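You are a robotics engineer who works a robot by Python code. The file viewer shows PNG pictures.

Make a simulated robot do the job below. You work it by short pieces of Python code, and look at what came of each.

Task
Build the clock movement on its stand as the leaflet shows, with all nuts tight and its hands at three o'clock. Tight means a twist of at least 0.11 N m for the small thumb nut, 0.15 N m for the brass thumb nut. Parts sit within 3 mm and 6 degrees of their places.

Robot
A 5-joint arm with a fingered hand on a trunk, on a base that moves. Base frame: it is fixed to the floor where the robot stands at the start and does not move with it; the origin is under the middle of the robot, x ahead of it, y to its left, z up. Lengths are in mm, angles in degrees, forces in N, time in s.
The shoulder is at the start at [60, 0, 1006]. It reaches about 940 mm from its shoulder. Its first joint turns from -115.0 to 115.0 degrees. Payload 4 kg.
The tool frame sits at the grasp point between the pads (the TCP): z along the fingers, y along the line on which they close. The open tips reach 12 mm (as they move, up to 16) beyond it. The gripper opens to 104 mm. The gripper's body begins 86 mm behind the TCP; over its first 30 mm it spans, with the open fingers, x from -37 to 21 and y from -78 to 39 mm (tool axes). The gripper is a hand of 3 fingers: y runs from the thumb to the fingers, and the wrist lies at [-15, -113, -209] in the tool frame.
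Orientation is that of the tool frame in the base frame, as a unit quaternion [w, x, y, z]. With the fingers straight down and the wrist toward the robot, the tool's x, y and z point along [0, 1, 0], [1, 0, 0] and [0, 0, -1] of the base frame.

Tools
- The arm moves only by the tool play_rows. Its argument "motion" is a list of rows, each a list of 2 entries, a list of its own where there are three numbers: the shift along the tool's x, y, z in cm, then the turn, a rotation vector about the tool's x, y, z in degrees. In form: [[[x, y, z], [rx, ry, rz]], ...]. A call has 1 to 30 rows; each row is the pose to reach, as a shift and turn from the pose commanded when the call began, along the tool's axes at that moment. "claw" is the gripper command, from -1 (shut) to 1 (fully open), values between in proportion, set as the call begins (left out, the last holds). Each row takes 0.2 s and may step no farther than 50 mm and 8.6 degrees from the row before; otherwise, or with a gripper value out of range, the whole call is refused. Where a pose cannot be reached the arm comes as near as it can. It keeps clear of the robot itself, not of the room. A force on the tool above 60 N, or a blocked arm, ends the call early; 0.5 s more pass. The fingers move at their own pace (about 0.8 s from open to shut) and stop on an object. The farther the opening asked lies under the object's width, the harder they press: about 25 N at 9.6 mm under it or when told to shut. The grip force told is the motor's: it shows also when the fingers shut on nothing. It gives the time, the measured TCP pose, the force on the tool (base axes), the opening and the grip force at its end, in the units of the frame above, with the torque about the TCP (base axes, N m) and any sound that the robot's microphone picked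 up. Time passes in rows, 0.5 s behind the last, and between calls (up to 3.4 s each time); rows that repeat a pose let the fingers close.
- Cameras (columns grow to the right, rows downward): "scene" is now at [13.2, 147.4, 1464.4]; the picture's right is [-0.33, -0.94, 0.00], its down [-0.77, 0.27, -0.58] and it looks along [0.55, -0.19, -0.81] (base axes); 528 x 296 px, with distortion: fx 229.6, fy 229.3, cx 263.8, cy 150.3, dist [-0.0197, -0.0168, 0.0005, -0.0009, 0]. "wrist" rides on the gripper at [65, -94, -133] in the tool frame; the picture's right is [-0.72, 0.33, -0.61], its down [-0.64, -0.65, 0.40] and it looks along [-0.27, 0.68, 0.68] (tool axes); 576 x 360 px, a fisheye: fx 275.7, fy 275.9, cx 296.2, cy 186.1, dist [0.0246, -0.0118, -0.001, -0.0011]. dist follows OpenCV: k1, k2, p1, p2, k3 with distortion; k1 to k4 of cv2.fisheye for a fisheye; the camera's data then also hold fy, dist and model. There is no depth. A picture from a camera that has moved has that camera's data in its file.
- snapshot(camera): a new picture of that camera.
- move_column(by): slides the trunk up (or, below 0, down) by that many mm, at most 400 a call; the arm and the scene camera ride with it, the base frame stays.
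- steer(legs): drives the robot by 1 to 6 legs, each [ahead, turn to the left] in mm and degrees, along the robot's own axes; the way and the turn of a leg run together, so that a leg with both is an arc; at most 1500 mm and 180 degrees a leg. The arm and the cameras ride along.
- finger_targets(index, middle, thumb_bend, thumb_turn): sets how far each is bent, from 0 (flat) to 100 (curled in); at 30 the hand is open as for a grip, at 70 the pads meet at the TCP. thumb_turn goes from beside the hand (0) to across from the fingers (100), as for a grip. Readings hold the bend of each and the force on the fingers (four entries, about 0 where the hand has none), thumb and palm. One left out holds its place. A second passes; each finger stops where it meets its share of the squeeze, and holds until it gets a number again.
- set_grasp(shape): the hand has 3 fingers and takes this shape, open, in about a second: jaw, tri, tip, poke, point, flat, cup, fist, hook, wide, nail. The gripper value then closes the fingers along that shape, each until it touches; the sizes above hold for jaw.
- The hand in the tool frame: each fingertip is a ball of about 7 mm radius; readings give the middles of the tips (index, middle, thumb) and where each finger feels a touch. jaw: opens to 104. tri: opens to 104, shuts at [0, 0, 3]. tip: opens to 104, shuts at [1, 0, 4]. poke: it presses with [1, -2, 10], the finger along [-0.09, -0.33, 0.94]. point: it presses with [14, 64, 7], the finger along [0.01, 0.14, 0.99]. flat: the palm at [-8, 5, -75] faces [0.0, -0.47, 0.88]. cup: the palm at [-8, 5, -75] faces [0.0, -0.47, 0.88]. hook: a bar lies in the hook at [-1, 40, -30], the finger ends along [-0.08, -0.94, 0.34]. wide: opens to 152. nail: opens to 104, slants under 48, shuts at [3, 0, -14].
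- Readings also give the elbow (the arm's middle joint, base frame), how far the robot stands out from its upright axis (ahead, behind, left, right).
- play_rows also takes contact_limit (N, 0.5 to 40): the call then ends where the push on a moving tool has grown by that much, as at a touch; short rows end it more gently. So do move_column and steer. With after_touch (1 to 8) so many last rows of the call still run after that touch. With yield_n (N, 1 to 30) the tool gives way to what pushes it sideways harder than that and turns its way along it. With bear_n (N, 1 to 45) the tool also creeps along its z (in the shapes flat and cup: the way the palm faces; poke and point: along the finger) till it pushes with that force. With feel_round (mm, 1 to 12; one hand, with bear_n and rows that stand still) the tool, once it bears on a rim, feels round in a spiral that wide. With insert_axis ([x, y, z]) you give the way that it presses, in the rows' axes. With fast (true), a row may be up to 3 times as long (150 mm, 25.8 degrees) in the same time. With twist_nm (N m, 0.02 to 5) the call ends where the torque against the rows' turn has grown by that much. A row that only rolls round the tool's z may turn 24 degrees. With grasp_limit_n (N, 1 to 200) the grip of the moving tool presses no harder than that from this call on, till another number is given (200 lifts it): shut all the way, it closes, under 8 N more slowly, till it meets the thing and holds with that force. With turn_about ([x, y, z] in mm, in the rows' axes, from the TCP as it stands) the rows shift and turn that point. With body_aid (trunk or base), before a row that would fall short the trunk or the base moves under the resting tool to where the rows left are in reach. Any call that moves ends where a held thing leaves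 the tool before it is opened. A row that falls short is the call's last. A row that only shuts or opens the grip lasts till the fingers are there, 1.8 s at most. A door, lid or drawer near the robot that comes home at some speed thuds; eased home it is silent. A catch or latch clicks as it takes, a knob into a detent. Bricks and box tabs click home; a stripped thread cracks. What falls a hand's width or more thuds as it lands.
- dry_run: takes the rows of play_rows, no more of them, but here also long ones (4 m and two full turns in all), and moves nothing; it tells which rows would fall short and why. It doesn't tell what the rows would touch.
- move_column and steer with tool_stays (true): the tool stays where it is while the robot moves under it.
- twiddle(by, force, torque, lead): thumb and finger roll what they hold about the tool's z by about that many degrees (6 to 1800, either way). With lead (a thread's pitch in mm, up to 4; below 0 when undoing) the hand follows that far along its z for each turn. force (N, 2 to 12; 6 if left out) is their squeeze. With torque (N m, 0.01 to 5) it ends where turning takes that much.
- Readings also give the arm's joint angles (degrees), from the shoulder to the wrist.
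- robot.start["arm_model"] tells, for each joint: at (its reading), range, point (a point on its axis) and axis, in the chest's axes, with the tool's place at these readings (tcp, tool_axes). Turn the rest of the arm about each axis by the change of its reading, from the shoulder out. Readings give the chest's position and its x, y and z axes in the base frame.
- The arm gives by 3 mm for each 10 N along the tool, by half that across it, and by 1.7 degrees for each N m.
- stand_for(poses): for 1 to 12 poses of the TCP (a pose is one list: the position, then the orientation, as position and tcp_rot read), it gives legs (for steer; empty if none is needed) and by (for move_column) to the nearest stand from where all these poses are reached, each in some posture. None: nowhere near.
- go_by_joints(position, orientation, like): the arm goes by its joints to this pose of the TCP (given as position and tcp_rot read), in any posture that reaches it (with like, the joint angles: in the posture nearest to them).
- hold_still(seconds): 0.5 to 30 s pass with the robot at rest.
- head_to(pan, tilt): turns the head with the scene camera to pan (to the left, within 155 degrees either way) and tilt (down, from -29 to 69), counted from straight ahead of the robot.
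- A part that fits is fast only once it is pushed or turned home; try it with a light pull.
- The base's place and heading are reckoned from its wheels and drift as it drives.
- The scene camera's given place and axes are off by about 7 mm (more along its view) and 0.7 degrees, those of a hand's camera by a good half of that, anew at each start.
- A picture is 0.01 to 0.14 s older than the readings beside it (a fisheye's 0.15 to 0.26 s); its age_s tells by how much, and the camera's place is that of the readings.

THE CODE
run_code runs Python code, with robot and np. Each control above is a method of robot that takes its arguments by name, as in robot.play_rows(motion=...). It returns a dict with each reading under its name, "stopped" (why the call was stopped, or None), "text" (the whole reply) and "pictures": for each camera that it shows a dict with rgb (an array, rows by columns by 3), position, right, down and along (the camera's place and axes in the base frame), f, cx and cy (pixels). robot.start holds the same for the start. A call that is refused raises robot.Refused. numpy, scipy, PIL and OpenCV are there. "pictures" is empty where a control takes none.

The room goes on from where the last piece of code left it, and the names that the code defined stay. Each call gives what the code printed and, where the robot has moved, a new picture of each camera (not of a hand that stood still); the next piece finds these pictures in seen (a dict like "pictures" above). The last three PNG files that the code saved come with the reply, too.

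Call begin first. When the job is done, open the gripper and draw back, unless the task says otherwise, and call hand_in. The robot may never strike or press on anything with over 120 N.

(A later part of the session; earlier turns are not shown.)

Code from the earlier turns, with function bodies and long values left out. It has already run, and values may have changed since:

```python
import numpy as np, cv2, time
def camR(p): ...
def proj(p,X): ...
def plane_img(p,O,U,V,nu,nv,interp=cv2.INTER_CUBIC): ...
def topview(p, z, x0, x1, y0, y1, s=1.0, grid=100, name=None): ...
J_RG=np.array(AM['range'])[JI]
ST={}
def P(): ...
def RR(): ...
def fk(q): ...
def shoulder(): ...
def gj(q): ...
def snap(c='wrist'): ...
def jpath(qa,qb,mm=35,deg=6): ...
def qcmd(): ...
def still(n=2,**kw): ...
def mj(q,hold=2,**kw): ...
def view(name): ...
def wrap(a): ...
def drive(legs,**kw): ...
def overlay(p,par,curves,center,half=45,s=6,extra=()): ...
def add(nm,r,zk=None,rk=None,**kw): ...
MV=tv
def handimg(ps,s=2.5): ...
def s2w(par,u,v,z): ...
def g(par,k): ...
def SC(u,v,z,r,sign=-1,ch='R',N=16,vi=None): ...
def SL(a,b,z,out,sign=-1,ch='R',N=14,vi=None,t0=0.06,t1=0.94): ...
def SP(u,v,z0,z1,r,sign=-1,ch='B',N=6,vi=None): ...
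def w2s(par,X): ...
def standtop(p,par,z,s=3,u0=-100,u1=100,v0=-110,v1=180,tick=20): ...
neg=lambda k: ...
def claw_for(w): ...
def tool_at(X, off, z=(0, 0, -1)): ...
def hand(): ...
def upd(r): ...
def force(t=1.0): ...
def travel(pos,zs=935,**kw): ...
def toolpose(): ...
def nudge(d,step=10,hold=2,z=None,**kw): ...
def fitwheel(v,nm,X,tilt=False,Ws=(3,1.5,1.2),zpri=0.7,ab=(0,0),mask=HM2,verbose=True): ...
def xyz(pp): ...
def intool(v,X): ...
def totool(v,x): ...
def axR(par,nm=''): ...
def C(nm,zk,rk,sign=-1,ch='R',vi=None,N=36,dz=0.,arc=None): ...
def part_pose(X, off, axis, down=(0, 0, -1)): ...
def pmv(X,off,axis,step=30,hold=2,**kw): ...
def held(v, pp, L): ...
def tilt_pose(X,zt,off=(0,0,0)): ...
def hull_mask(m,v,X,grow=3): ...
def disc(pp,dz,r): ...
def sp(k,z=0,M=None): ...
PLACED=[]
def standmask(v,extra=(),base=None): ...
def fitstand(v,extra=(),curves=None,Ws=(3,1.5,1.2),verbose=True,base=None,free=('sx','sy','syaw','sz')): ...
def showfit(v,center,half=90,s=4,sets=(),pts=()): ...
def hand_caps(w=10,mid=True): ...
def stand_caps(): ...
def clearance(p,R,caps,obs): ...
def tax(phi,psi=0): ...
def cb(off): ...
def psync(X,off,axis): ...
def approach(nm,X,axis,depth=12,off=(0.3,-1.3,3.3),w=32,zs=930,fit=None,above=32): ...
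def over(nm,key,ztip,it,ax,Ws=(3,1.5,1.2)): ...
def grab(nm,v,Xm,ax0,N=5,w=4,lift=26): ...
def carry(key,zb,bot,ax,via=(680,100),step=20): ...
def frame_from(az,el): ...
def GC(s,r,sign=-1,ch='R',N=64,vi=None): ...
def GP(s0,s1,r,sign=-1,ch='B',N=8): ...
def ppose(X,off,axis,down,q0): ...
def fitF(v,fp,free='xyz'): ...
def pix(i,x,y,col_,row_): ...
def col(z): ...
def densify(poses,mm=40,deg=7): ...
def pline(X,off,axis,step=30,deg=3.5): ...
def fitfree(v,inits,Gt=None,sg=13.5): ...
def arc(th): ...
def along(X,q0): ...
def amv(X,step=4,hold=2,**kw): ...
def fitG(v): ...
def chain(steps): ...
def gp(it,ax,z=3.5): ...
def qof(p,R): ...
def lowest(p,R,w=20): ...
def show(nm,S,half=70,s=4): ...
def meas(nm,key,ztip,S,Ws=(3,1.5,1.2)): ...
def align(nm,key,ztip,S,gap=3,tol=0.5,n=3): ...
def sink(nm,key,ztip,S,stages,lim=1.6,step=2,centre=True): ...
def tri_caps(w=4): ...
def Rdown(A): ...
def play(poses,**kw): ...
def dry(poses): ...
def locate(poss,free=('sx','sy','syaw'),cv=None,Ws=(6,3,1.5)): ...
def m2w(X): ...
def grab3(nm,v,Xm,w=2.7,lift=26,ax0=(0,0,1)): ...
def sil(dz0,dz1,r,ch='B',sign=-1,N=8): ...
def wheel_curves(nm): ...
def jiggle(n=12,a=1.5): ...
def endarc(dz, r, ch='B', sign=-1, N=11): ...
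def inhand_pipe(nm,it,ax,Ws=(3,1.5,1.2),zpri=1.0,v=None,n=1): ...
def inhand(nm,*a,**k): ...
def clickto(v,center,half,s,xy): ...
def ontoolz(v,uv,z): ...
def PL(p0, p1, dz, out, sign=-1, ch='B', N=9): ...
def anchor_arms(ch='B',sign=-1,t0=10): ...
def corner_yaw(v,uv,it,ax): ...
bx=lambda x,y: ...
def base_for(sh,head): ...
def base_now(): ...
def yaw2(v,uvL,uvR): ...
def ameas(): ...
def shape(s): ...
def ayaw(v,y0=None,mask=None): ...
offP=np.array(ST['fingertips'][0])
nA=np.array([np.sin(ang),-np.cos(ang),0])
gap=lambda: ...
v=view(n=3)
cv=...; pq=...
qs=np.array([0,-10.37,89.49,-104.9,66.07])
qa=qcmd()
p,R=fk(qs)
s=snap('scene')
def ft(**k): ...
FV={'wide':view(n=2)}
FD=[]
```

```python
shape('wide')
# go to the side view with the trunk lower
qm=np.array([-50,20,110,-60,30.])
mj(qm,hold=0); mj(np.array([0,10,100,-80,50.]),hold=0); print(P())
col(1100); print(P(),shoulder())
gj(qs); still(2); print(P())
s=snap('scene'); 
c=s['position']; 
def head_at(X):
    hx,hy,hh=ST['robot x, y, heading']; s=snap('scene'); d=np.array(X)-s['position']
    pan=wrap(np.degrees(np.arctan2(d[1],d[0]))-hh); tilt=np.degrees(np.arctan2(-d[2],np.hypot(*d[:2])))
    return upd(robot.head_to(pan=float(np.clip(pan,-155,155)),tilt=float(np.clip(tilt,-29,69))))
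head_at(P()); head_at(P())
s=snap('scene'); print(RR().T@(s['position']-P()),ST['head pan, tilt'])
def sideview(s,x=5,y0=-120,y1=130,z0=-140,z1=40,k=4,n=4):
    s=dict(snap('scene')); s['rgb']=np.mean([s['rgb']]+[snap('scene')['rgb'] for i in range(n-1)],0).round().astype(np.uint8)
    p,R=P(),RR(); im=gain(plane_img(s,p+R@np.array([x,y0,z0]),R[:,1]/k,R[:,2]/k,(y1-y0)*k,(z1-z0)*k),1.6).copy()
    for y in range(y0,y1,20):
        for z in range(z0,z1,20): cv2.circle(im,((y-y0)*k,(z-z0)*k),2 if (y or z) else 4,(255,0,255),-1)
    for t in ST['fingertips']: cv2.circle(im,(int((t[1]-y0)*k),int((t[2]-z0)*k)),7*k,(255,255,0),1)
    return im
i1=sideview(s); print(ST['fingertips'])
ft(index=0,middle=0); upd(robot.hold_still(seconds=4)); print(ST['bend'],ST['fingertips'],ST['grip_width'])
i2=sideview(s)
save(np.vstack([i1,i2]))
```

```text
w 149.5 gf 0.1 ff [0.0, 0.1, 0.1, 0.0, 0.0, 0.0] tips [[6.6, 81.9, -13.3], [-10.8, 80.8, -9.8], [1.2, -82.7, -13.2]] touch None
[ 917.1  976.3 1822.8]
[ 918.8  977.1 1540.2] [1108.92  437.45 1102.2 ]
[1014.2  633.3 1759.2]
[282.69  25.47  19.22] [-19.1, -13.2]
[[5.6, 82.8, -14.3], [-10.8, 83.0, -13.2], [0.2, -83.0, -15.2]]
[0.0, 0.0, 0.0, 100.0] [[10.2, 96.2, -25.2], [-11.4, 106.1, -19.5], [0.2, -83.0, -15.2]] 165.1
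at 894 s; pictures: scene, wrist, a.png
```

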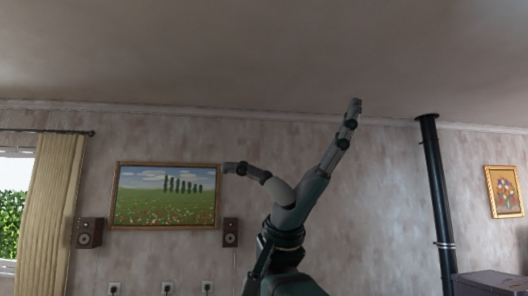

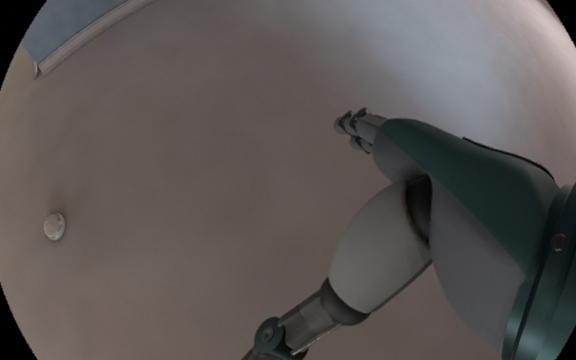

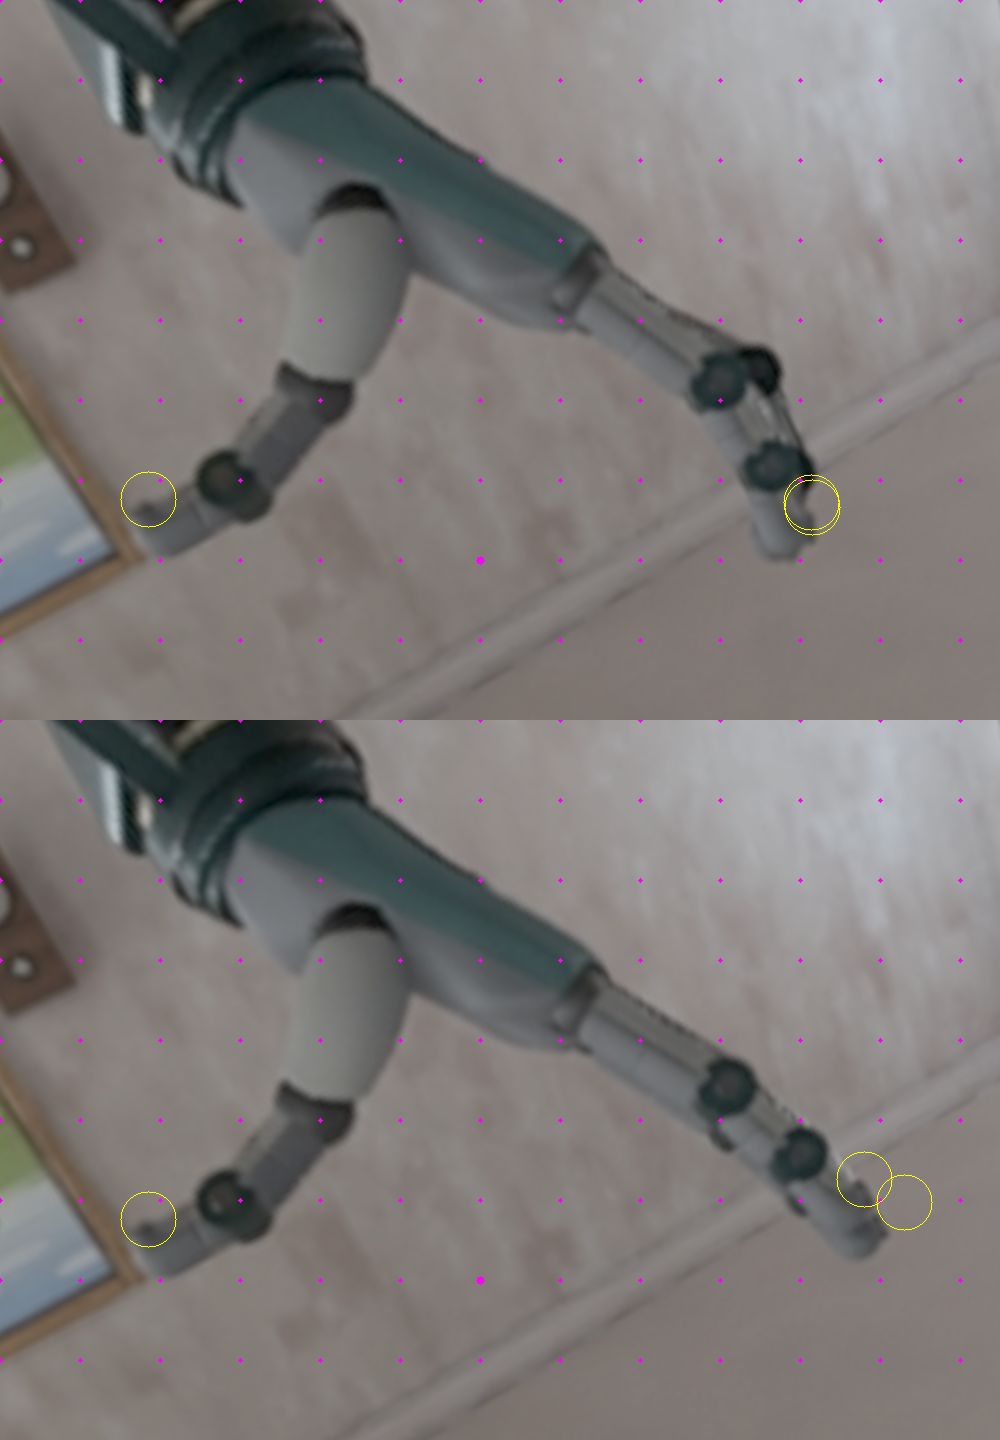

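```python
SV={}
def sv(name,y0=-100,y1=100,z0=-110,z1=30,k=3,n=4,x=5):
    s=dict(snap('scene')); s['rgb']=np.mean([s['rgb']]+[snap('scene')['rgb'] for i in range(n-1)],0).round().astype(np.uint8)
    s['pR']=(P(),RR()); s['tips']=np.array(ST['fingertips']); s['bend']=ST['bend']; SV[name]=s
    print(name,ST['bend'],ST['fingertips'],ST['grip_width'])
def svimg(name,y0=-100,y1=100,z0=-100,z1=20,k=3,x=5,o=(-2.5,7.0)):
    s=SV[name]; p,R=s['pR']; im=gain(plane_img(s,p+R@np.array([x,y0+o[0],z0+o[1]]),R[:,1]/k,R[:,2]/k,(y1-y0)*k,(z1-z0)*k),1.7).copy()
    for y in range(y0,y1,20):
        for z in range(z0,z1,20): cv2.circle(im,((y-y0)*k,(z-z0)*k),1 if (y or z) else 3,(255,0,255),-1)
    for t in s['tips']: cv2.circle(im,(int((t[1]-y0)*k),int((t[2]-z0)*k)),7*k,(255,255,0),1)
    cv2.putText(im,str(name),(5,(z1-z0)*k-8),0,0.6,(255,255,255),2)
    return im
shape('wide'); still(6,claw=140/76-1); upd(robot.hold_still(seconds=1)); sv('wide140')
shape('jaw'); upd(robot.hold_still(seconds=2)); sv('jaw104')
for w in (74,40,3):
    still(8,claw=claw_for(w)); sv('jaw%d'%w)
shape('nail'); upd(robot.hold_still(seconds=2)); sv('nail104')
for w in (74,48,25,5):
    still(8,claw=claw_for(w)); sv('nail%d'%w)
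shape('hook'); upd(robot.hold_still(seconds=3)); sv('hook')
still(10,claw=0); sv('hook0')
ks=list(SV)
save(np.vstack([np.hstack([svimg(k) for k in ks[i:i+3]]) for i in range(0,12,3)]))
```

```text
w 152.1 gf 0.1 ff [0.1, 0.0, 0.0, 0.1, 0.0, 0.0] tips [[7.5, 83.3, -14.7], [-11.4, 83.2, -12.9], [-1.0, -83.7, -16.2]] touch None
wide140 [19.0, 20.0, 0.0, 100.0] [[6.5, 76.2, -8.3], [-10.5, 76.8, -6.2], [-0.5, -78.4, -9.0]] 140.7
  w 98.9 gf 0.1 ff [0.0, 0.0, 0.0, 0.0, 0.1, 0.1] tips [[6.4, 58.1, 2.4], [-11.6, 61.2, 2.8], [1.1, -60.0, 0.7]] touch None
jaw104 [30.0, 30.0, 29.0, 97.0] [[5.7, 59.0, 2.5], [-11.0, 58.9, 4.4], [-0.5, -59.9, 1.3]] 103.9
jaw74 [42.0, 42.0, 41.0, 99.0] [[5.6, 43.0, 3.9], [-11.4, 44.1, 4.3], [0.0, -44.4, 2.3]] 75.6
jaw40 [55.0, 55.0, 54.0, 100.0] [[5.8, 27.1, 4.0], [-10.9, 26.9, 3.9], [0.1, -27.7, 2.7]] 40.4
jaw3 [69.0, 69.0, 70.0, 100.0] [[5.7, 8.1, 4.4], [-10.3, 8.8, 3.9], [0.1, -9.6, 3.2]] 1.6
  w 93.1 gf 0.2 ff [0.0, 0.0, 0.0, 0.0, 0.0, 0.0] tips [[1.2, 56.9, 2.7], [-9.1, -5.1, -45.0], [0.2, -56.5, 2.3]] touch None
nail104 [30.0, 93.0, 34.0, 97.0] [[0.2, 57.7, 2.3], [-9.0, -3.6, -47.3], [0.2, -58.8, 2.3]] 98.1
nail74 [41.0, 93.0, 40.0, 100.0] [[-0.5, 43.6, 5.0], [-9.0, -3.6, -47.3], [-0.4, -43.9, 4.7]] 78.4
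nail48 [60.0, 93.0, 38.0, 100.0] [[0.8, 30.3, -13.6], [-9.0, -3.6, -47.3], [1.2, -32.1, -14.7]] 48.2
nail25 [71.0, 93.0, 50.0, 100.0] [[2.6, 20.0, -13.9], [-9.0, -3.6, -47.3], [2.0, -19.1, -14.9]] 24.8
nail5 [75.0, 93.0, 50.0, 100.0] [[3.9, 9.0, -13.8], [-9.0, -3.6, -47.3], [2.9, -10.5, -15.3]] 4.9
  w 40.2 gf 0.1 ff [0.0, 0.0, 0.0, 0.0, 0.0, 0.0] tips [[8.5, 34.7, -14.6], [-9.9, 41.6, -7.3], [49.0, 49.4, -41.8]] touch None
hook [59.0, 52.0, 74.0, 13.0] [[8.0, 32.8, -17.2], [-10.5, 37.1, -10.3], [49.0, 49.4, -41.8]] 39.8
hook0 [81.0, 79.0, 75.0, 14.0] [[6.6, 10.0, -33.2], [-9.7, 12.9, -29.3], [48.8, 48.7, -40.6]] 19.6
at 934 s; pictures: scene, wrist, a.png
```

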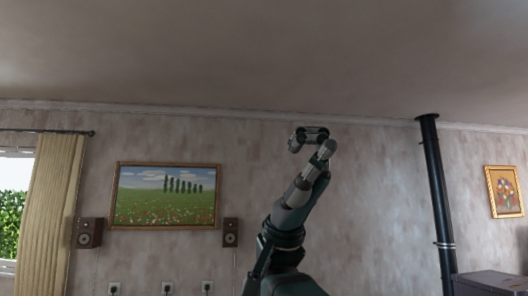

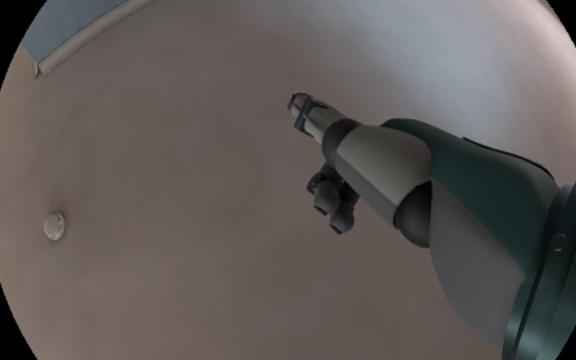

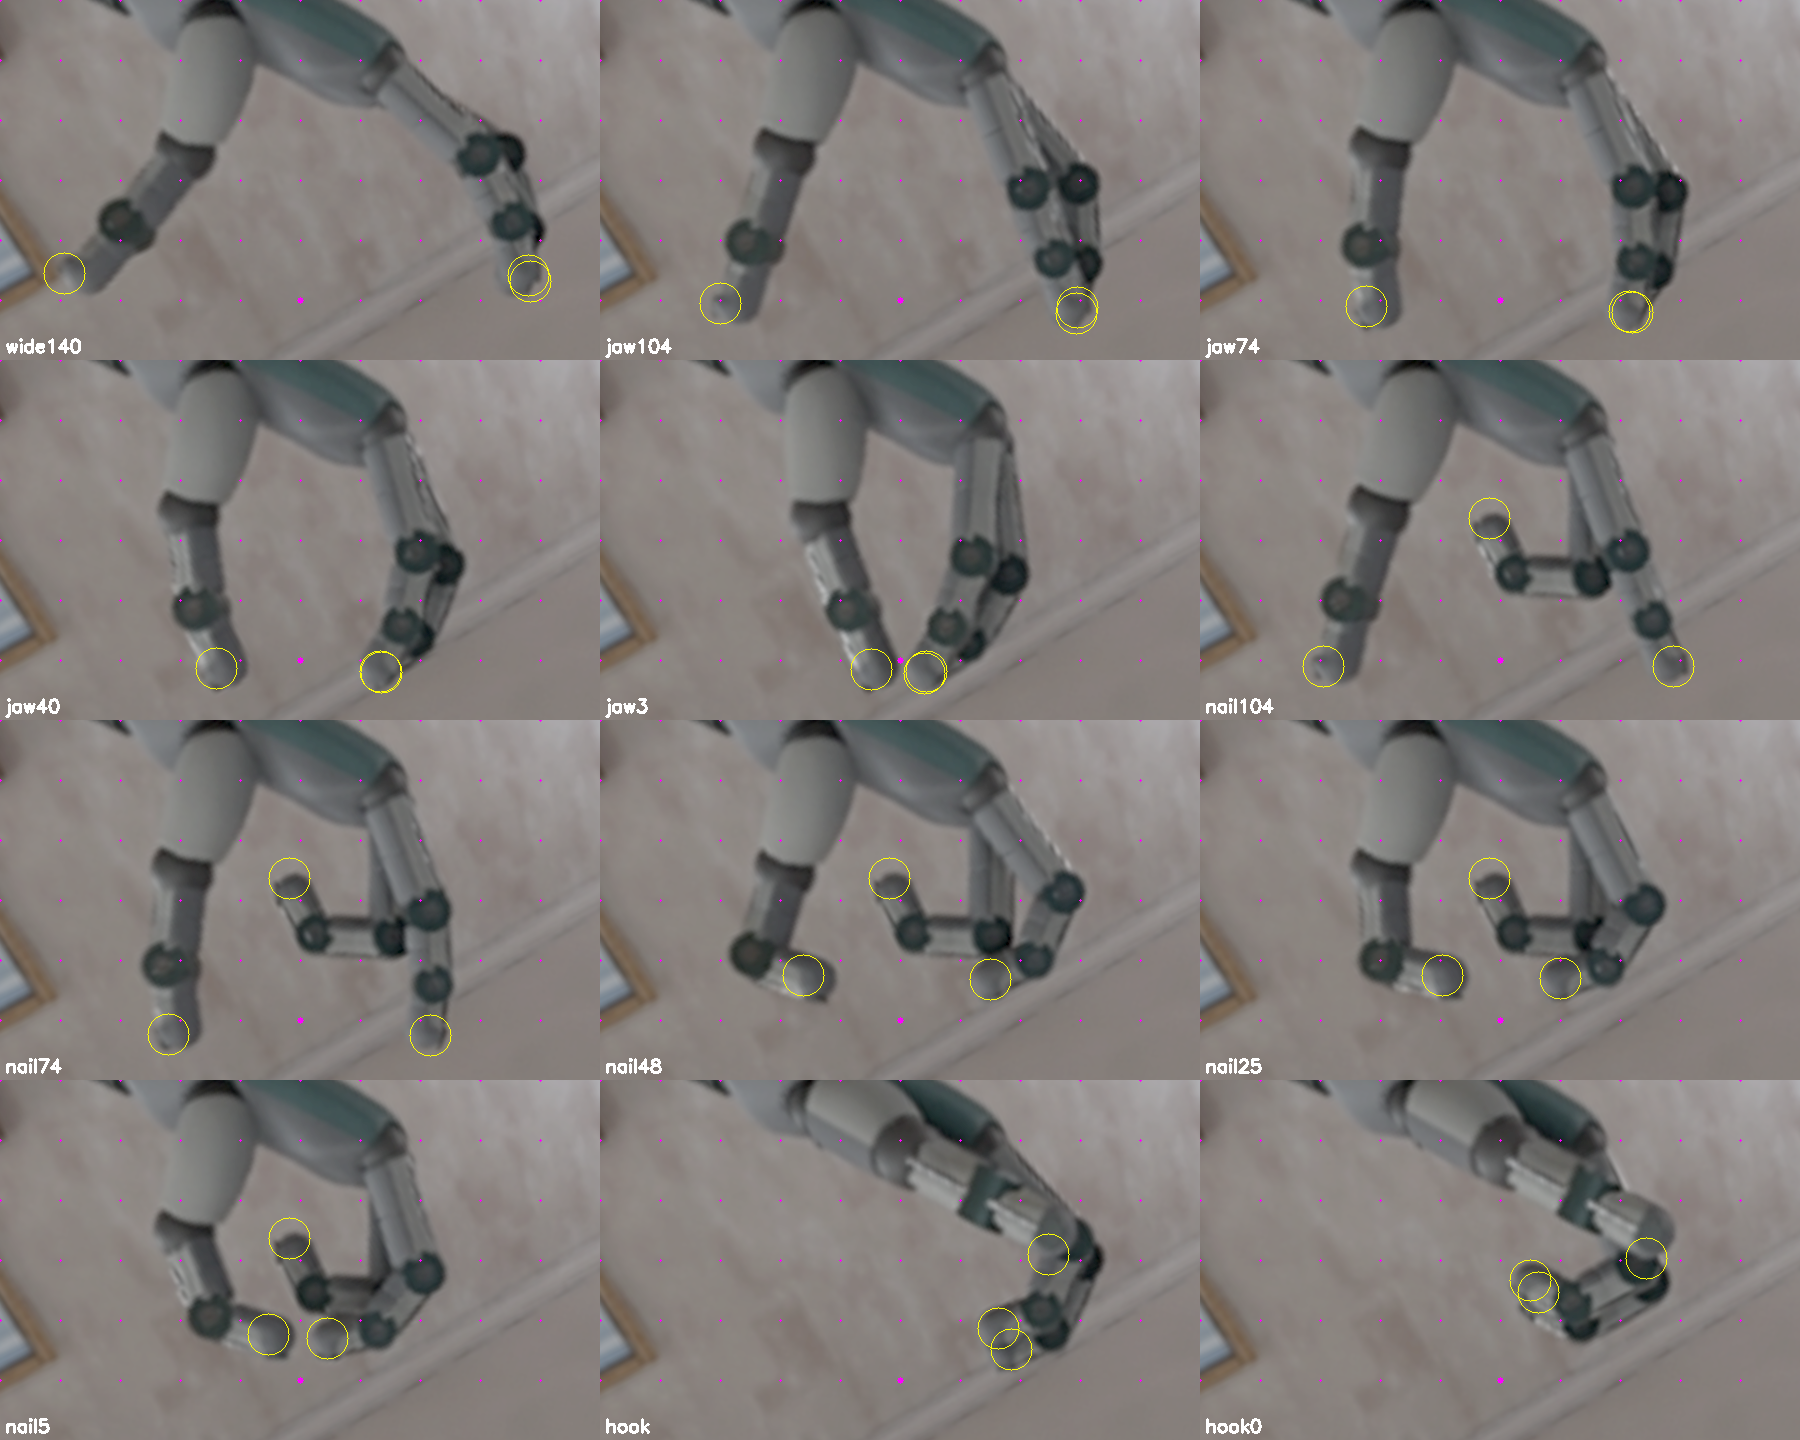

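```python
def ftw(t=3,**k):
    ft(**k); return upd(robot.hold_still(seconds=t))
shape('jaw'); upd(robot.hold_still(seconds=2))
ks=[]
for fb in (80,85,90,95,100):
    ftw(2.5,index=fb,middle=fb); n='f%d'%fb; sv(n); ks.append(n)
for tb in (60,70,75,80,85,90,100):
    ftw(2.5,thumb_bend=tb,thumb_turn=100); n='F100t%d'%tb; sv(n); ks.append(n); print('   ',ST['finger forces'],ST.get('touch')); FV[n]=view(n=2)
save(np.vstack([np.hstack([svimg(k,-70,60,-90,20,4) for k in ks[i:i+4]]) for i in range(0,12,4)]))
```

```text
w 95.2 gf 0.1 ff [0.0, 0.0, 0.1, 0.0, 0.1, 0.0] tips [[5.3, 55.8, 3.3], [-10.9, 53.8, 2.2], [6.5, -53.6, 3.5]] touch None
f80 [75.0, 80.0, 34.0, 97.0] [[5.2, -4.0, -2.5], [-9.8, -10.6, -16.1], [-0.6, -59.2, 2.0]] 40.5
f85 [85.0, 85.0, 33.0, 99.0] [[4.3, -15.7, -25.3], [-8.3, -13.8, -26.9], [-0.6, -59.2, 2.0]] 36.8
f90 [90.0, 90.0, 33.0, 99.0] [[4.4, -15.9, -37.7], [-8.9, -13.8, -39.0], [-0.6, -59.2, 2.0]] 43.3
f95 [95.0, 95.0, 33.0, 99.0] [[4.2, -12.2, -48.7], [-8.8, -12.0, -48.6], [-0.6, -59.2, 2.0]] 54.4
f100 [100.0, 100.0, 33.0, 99.0] [[6.0, -4.7, -56.4], [-8.6, -7.2, -58.1], [-0.6, -59.2, 2.0]] 65.3
F100t60 [100.0, 100.0, 37.0, 100.0] [[6.0, -4.7, -56.4], [-8.6, -7.2, -58.1], [-1.2, -29.9, 3.5]] 52.3
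    [0.0, 0.0, 0.0, 0.0, 0.0, 0.0] None
F100t70 [100.0, 100.0, 74.0, 99.0] [[6.0, -4.7, -56.4], [-8.6, -7.2, -58.1], [-0.2, -10.5, 2.5]] 45.6
    [0.0, 0.0, 0.0, 0.1, 0.0, 0.0] None
F100t75 [100.0, 100.0, 78.0, 99.0] [[6.0, -4.7, -56.4], [-8.6, -7.2, -58.1], [0.5, -4.0, 1.2]] 44.2
    [0.0, 0.0, 0.1, 0.0, 0.0, 0.1] None
F100t80 [100.0, 100.0, 83.0, 99.0] [[6.0, -4.7, -56.4], [-8.6, -7.2, -58.1], [1.9, 1.4, 1.0]] 43.8
    [0.0, 0.1, 0.0, 0.0, 0.0, 0.0] None
F100t85 [100.0, 100.0, 85.0, 98.0] [[6.0, -4.7, -56.4], [-8.6, -7.2, -58.1], [3.9, 6.8, -3.2]] 41.3
    [0.0, 0.0, 0.0, 0.0, 0.0, 0.0] None
F100t90 [100.0, 100.0, 86.0, 98.0] [[5.1, -3.9, -58.7], [-8.6, -7.2, -58.1], [4.3, 11.0, -6.3]] 40.0
    [0.0, 0.0, 0.0, 0.0, 0.0, 0.0] None
F100t100 [100.0, 100.0, 87.0, 96.0] [[5.8, -3.0, -59.2], [-8.6, -7.2, -58.1], [6.0, 15.6, -10.6]] 36.8
    [0.0, 0.1, 0.1, 0.1, 0.0, 0.1] None
at 981 s; pictures: scene, wrist
```

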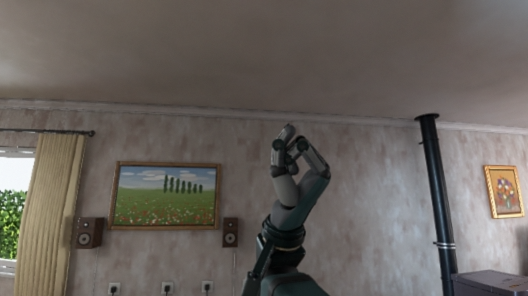

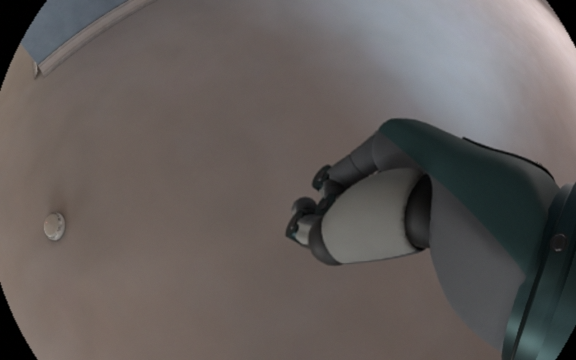

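```python
save(np.vstack([np.hstack([svimg(k,-60,60,-90,20,4) for k in ks[i:i+3]]) for i in range(0,6,3)]),'a.png')
save(np.vstack([np.hstack([svimg(k,-60,60,-90,20,4) for k in ks[i:i+3]]) for i in range(6,12,3)]),'b.png')
```

```text
at 981 s; pictures: a.png, b.png
```

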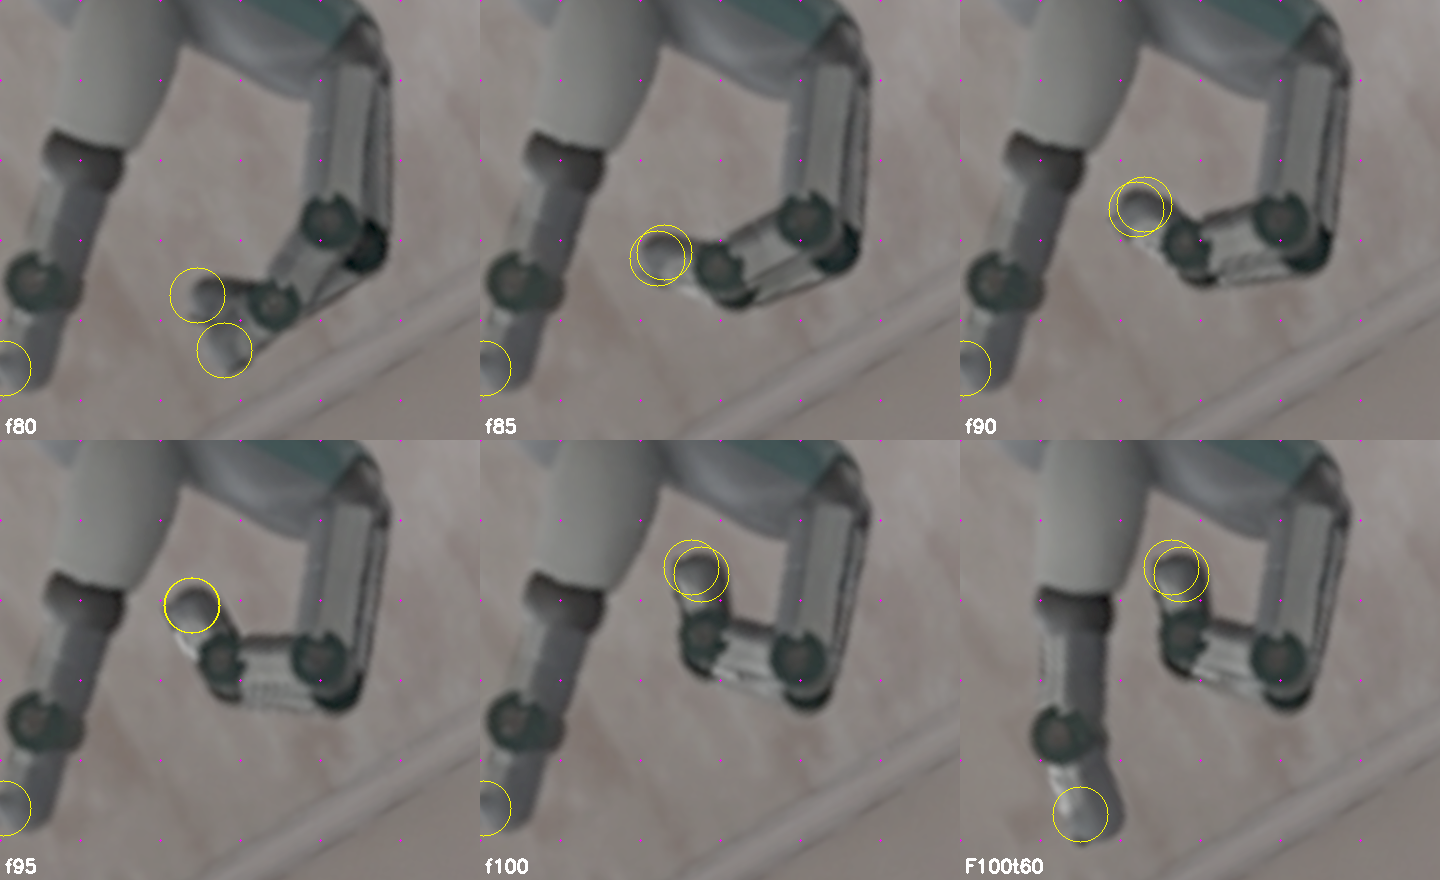

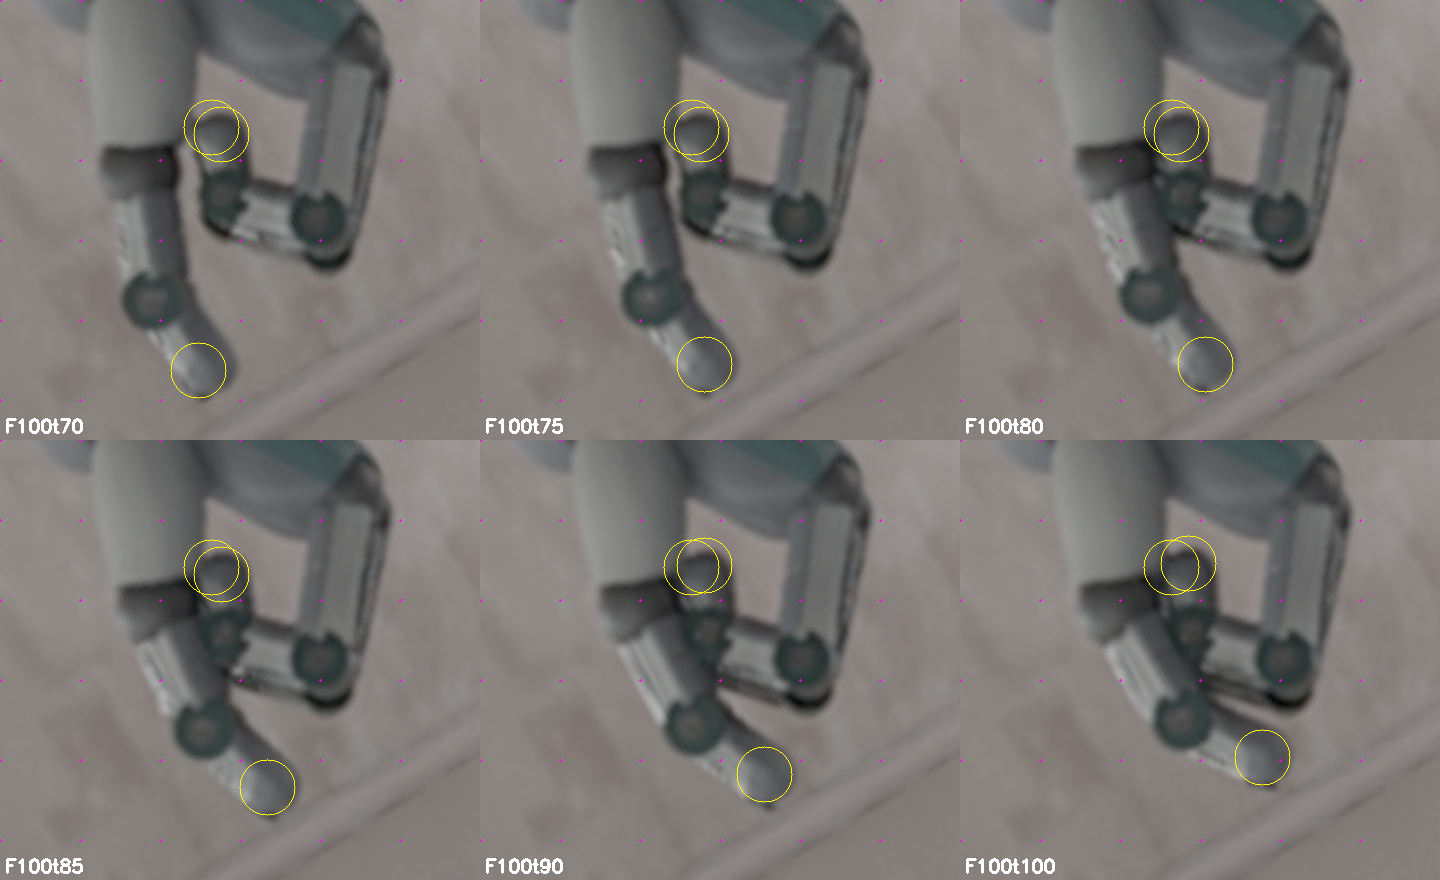

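```python
shape('jaw')
head_at(P()+RR()@np.array([20,-70,-130.]))
sv('body')
a1=svimg('body',-200,60,-300,20,3,x=65); a2=svimg('body',-200,60,-300,20,3,x=-5)
for im in (a1,a2): cv2.circle(im,((200-94)*3,(300-133)*3),5,(0,255,0),1); cv2.circle(im,((200-113)*3,(300-209)*3),5,(0,255,255),1)
save(np.hstack([a1,a2]))
```

```text
w 95.1 gf 0.2 ff [0.0, 0.0, 0.0, 0.0, 0.0, 0.0] tips [[6.3, 57.4, 3.1], [-10.9, 57.8, 3.0], [-0.4, -58.5, 2.4]] touch None
body [30.0, 30.0, 33.0, 97.0] [[5.7, 58.8, 3.5], [-11.5, 58.6, 4.2], [-0.4, -59.5, 1.0]] 99.2
at 984 s; pictures: scene, wrist, a.png
```

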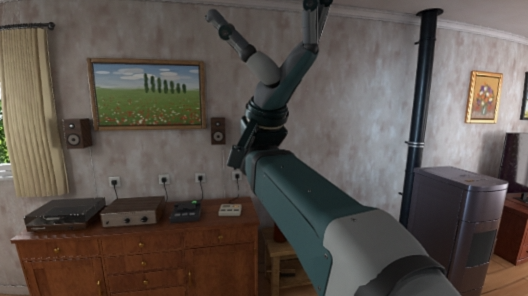

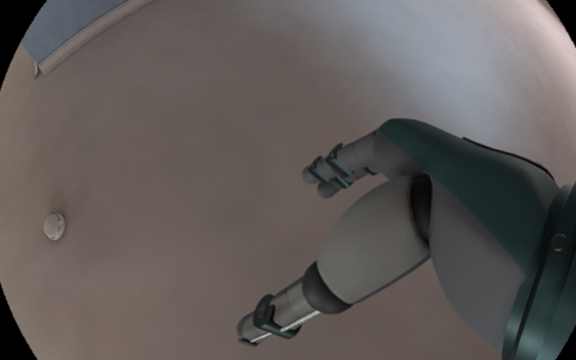

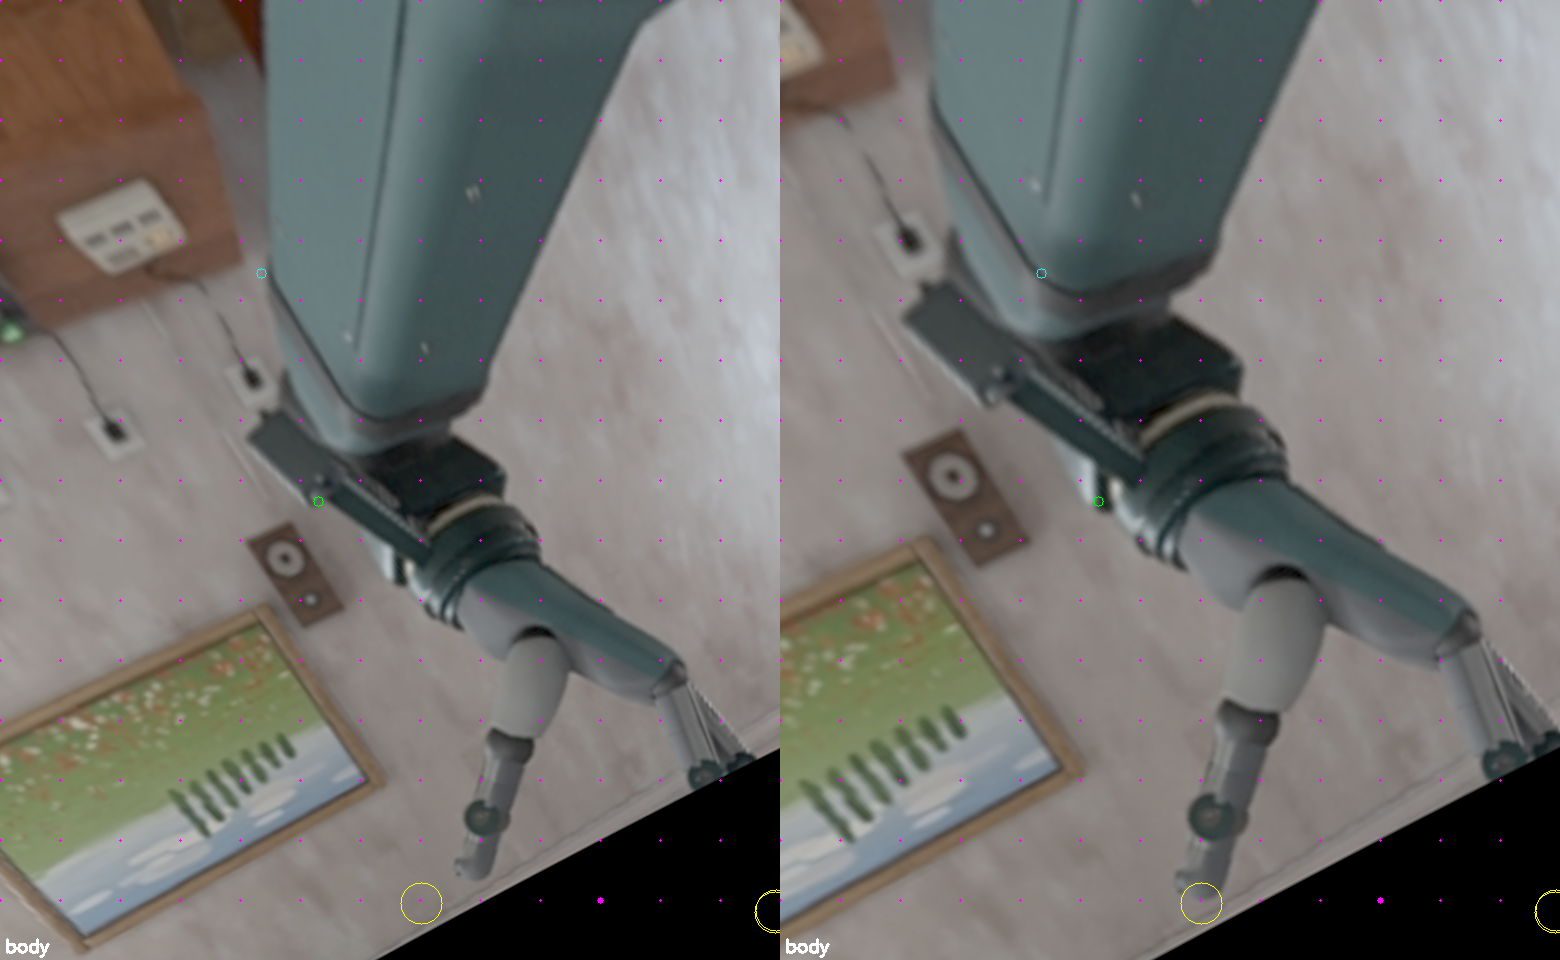

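```python
qpark=np.array([-60,15,125,-20,0.])
mj(np.array([0,5,105,-70,30.]),hold=0); mj(qpark,hold=1); print(P())
SC_=[]
for pan,tilt in ((0,45),(-60,45),(-120,45),(-155,50),(150,50)):
    upd(robot.head_to(pan=pan,tilt=tilt)); SC_.append(dict(snap('scene')))
def floorview(ss,x0,x1,y0,y1,s=0.35,z=0):
    nu=int((y1-y0)*s); nv=int((x1-x0)*s); j,i=np.meshgrid(np.arange(nu),np.arange(nv))
    X=np.stack([x1-i/s,y1-j/s,0*i+z],-1).reshape(-1,3); out=np.zeros((nv*nu,3),np.uint8); best=np.full(nv*nu,1e9)
    for p in ss:
        Xc=(X-p['position'])@camR(p); ok=(Xc[:,2]>1)&(np.abs(Xc[:,0]/Xc[:,2])<1.15)&(np.abs(Xc[:,1]/Xc[:,2])<0.65)
        uv=proj(p,X); ok&=(uv[:,0]>0)&(uv[:,0]<527)&(uv[:,1]>0)&(uv[:,1]<295); d=np.abs(uv[:,0]-264); ok&=d<best
        out[ok]=p['rgb'][uv[ok,1].round().astype(int),uv[ok,0].round().astype(int)]; best[ok]=d[ok]
    im=gain(out.reshape(nv,nu,3),1.4).copy()
    for x in range(x0,x1,250):
        for y in range(y0,y1,250):
            u,w=int((y1-y)*s),int((x1-x)*s); cv2.drawMarker(im,(u,w),(255,0,255),cv2.MARKER_CROSS,6,1)
            if y==y0+250: cv2.putText(im,str(x),(u,w),0,0.4,(255,255,0),1)
            if x==x0+250: cv2.putText(im,str(y),(u,w),0,0.4,(0,255,255),1)
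    return im
save(floorview(SC_,500,3000,-1250,1750))
save(np.vstack([np.hstack([s['rgb'] for s in SC_[:3]]),np.hstack([s['rgb'] for s in SC_[3:]]+[SC_[0]['rgb']*0])]),'b.png')
```

```text
[ 558.4  563.3 1024.5]
at 1003 s; pictures: scene, wrist, a.png, b.png
```

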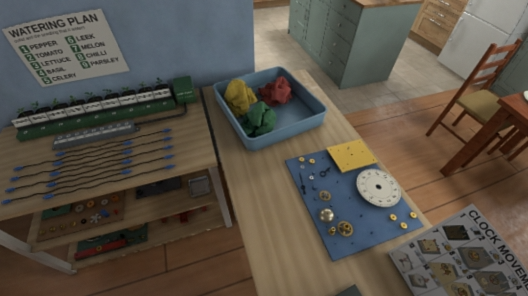

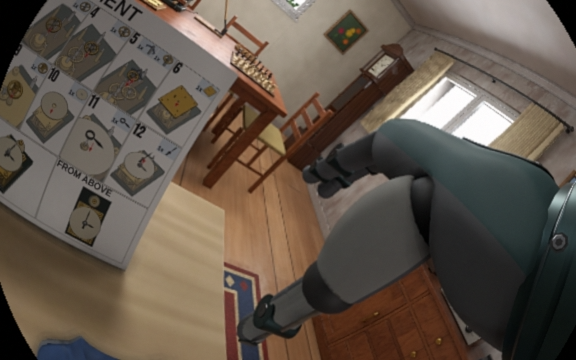

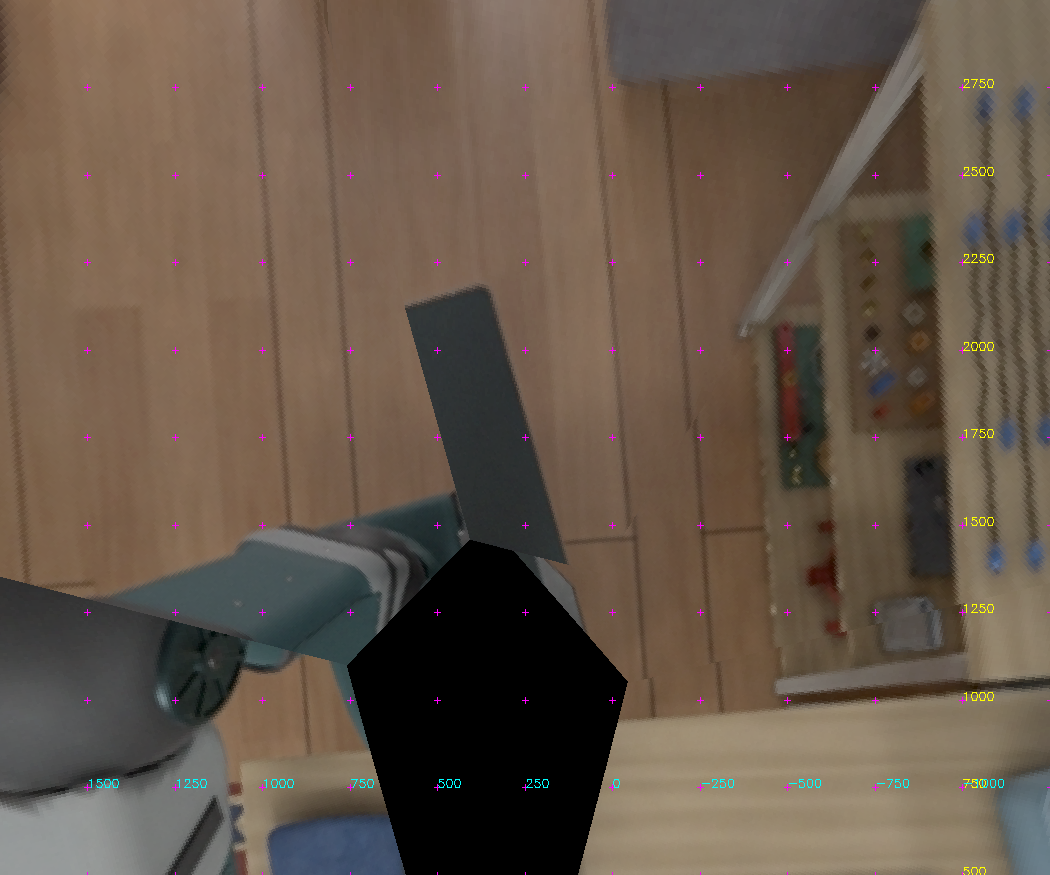

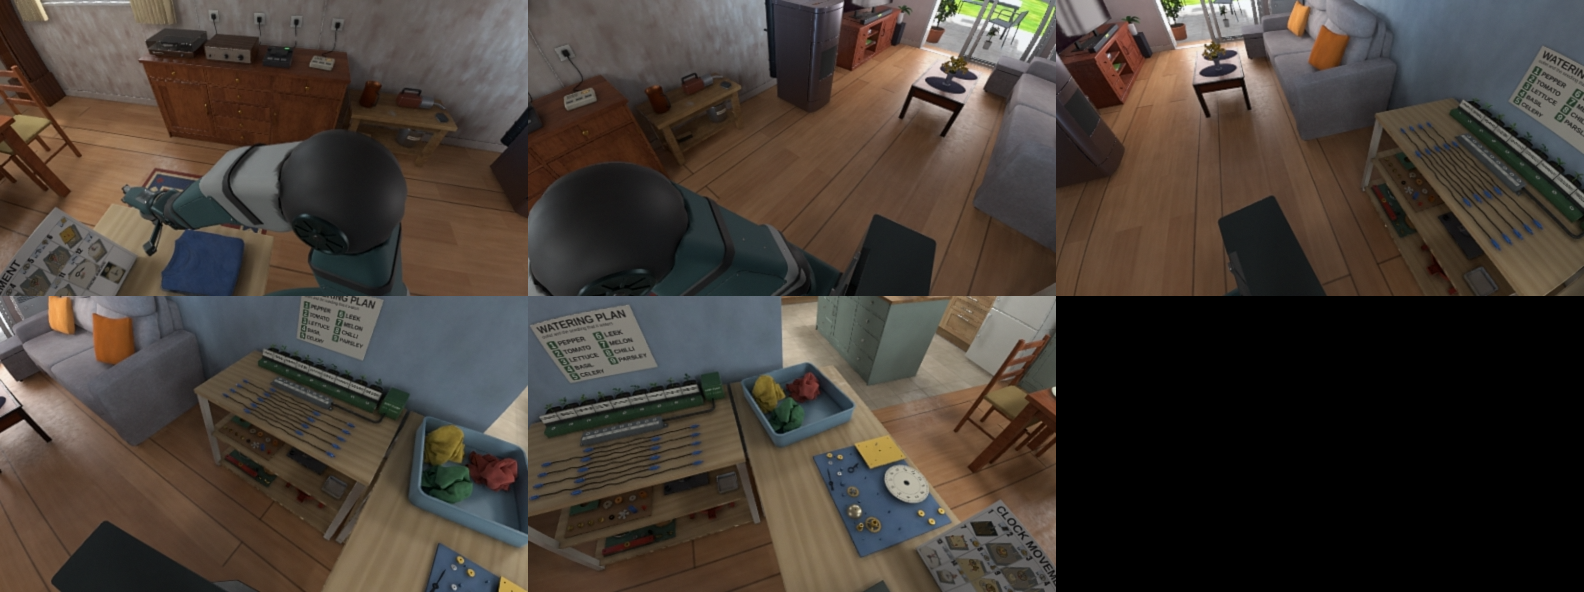

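```python
mj(np.array([-80,0,135,-15,0.]),hold=1); print(P())
drive([[-440,0]])
upd(robot.head_to(pan=90,tilt=45))
print(type(MV),len(MV))
L=list(MV.values()) if isinstance(MV,dict) else MV
ims=[]
for i,v in enumerate(L):
    uv=proj(v,[409,-299,788])[0]; d=np.linalg.norm(v['position']-[409,-299,788])
    print(i,uv.round(),round(d))
    if 0<uv[0]<576 and 0<uv[1]<360 and d<520: ims.append(gain(topview(v,788,300,520,-390,-210,2.5,grid=0),1.2))
print(len(ims)); ims=ims[:8]
while len(ims)%4: ims.append(ims[0]*0)
save(np.vstack([np.hstack(ims[i:i+4]) for i in range(0,len(ims),4)]))
```

```text
[ 612.7  372.7 1070.3]
base [1249.7, -46.2, 105.4] shoulder [1230.18    9.82 1103.38]
<class 'list'> 9
0 [126. -23.] 492
1 [256.  46.] 460
2 [348. 149.] 443
3 [304. 173.] 343
4 [220.  75.] 357
5 [92.  6.] 408
6 [24. 50.] 348
7 [125. 105.] 287
8 [237. 194.] 273
8
at 1010 s; pictures: scene, wrist, a.png
```

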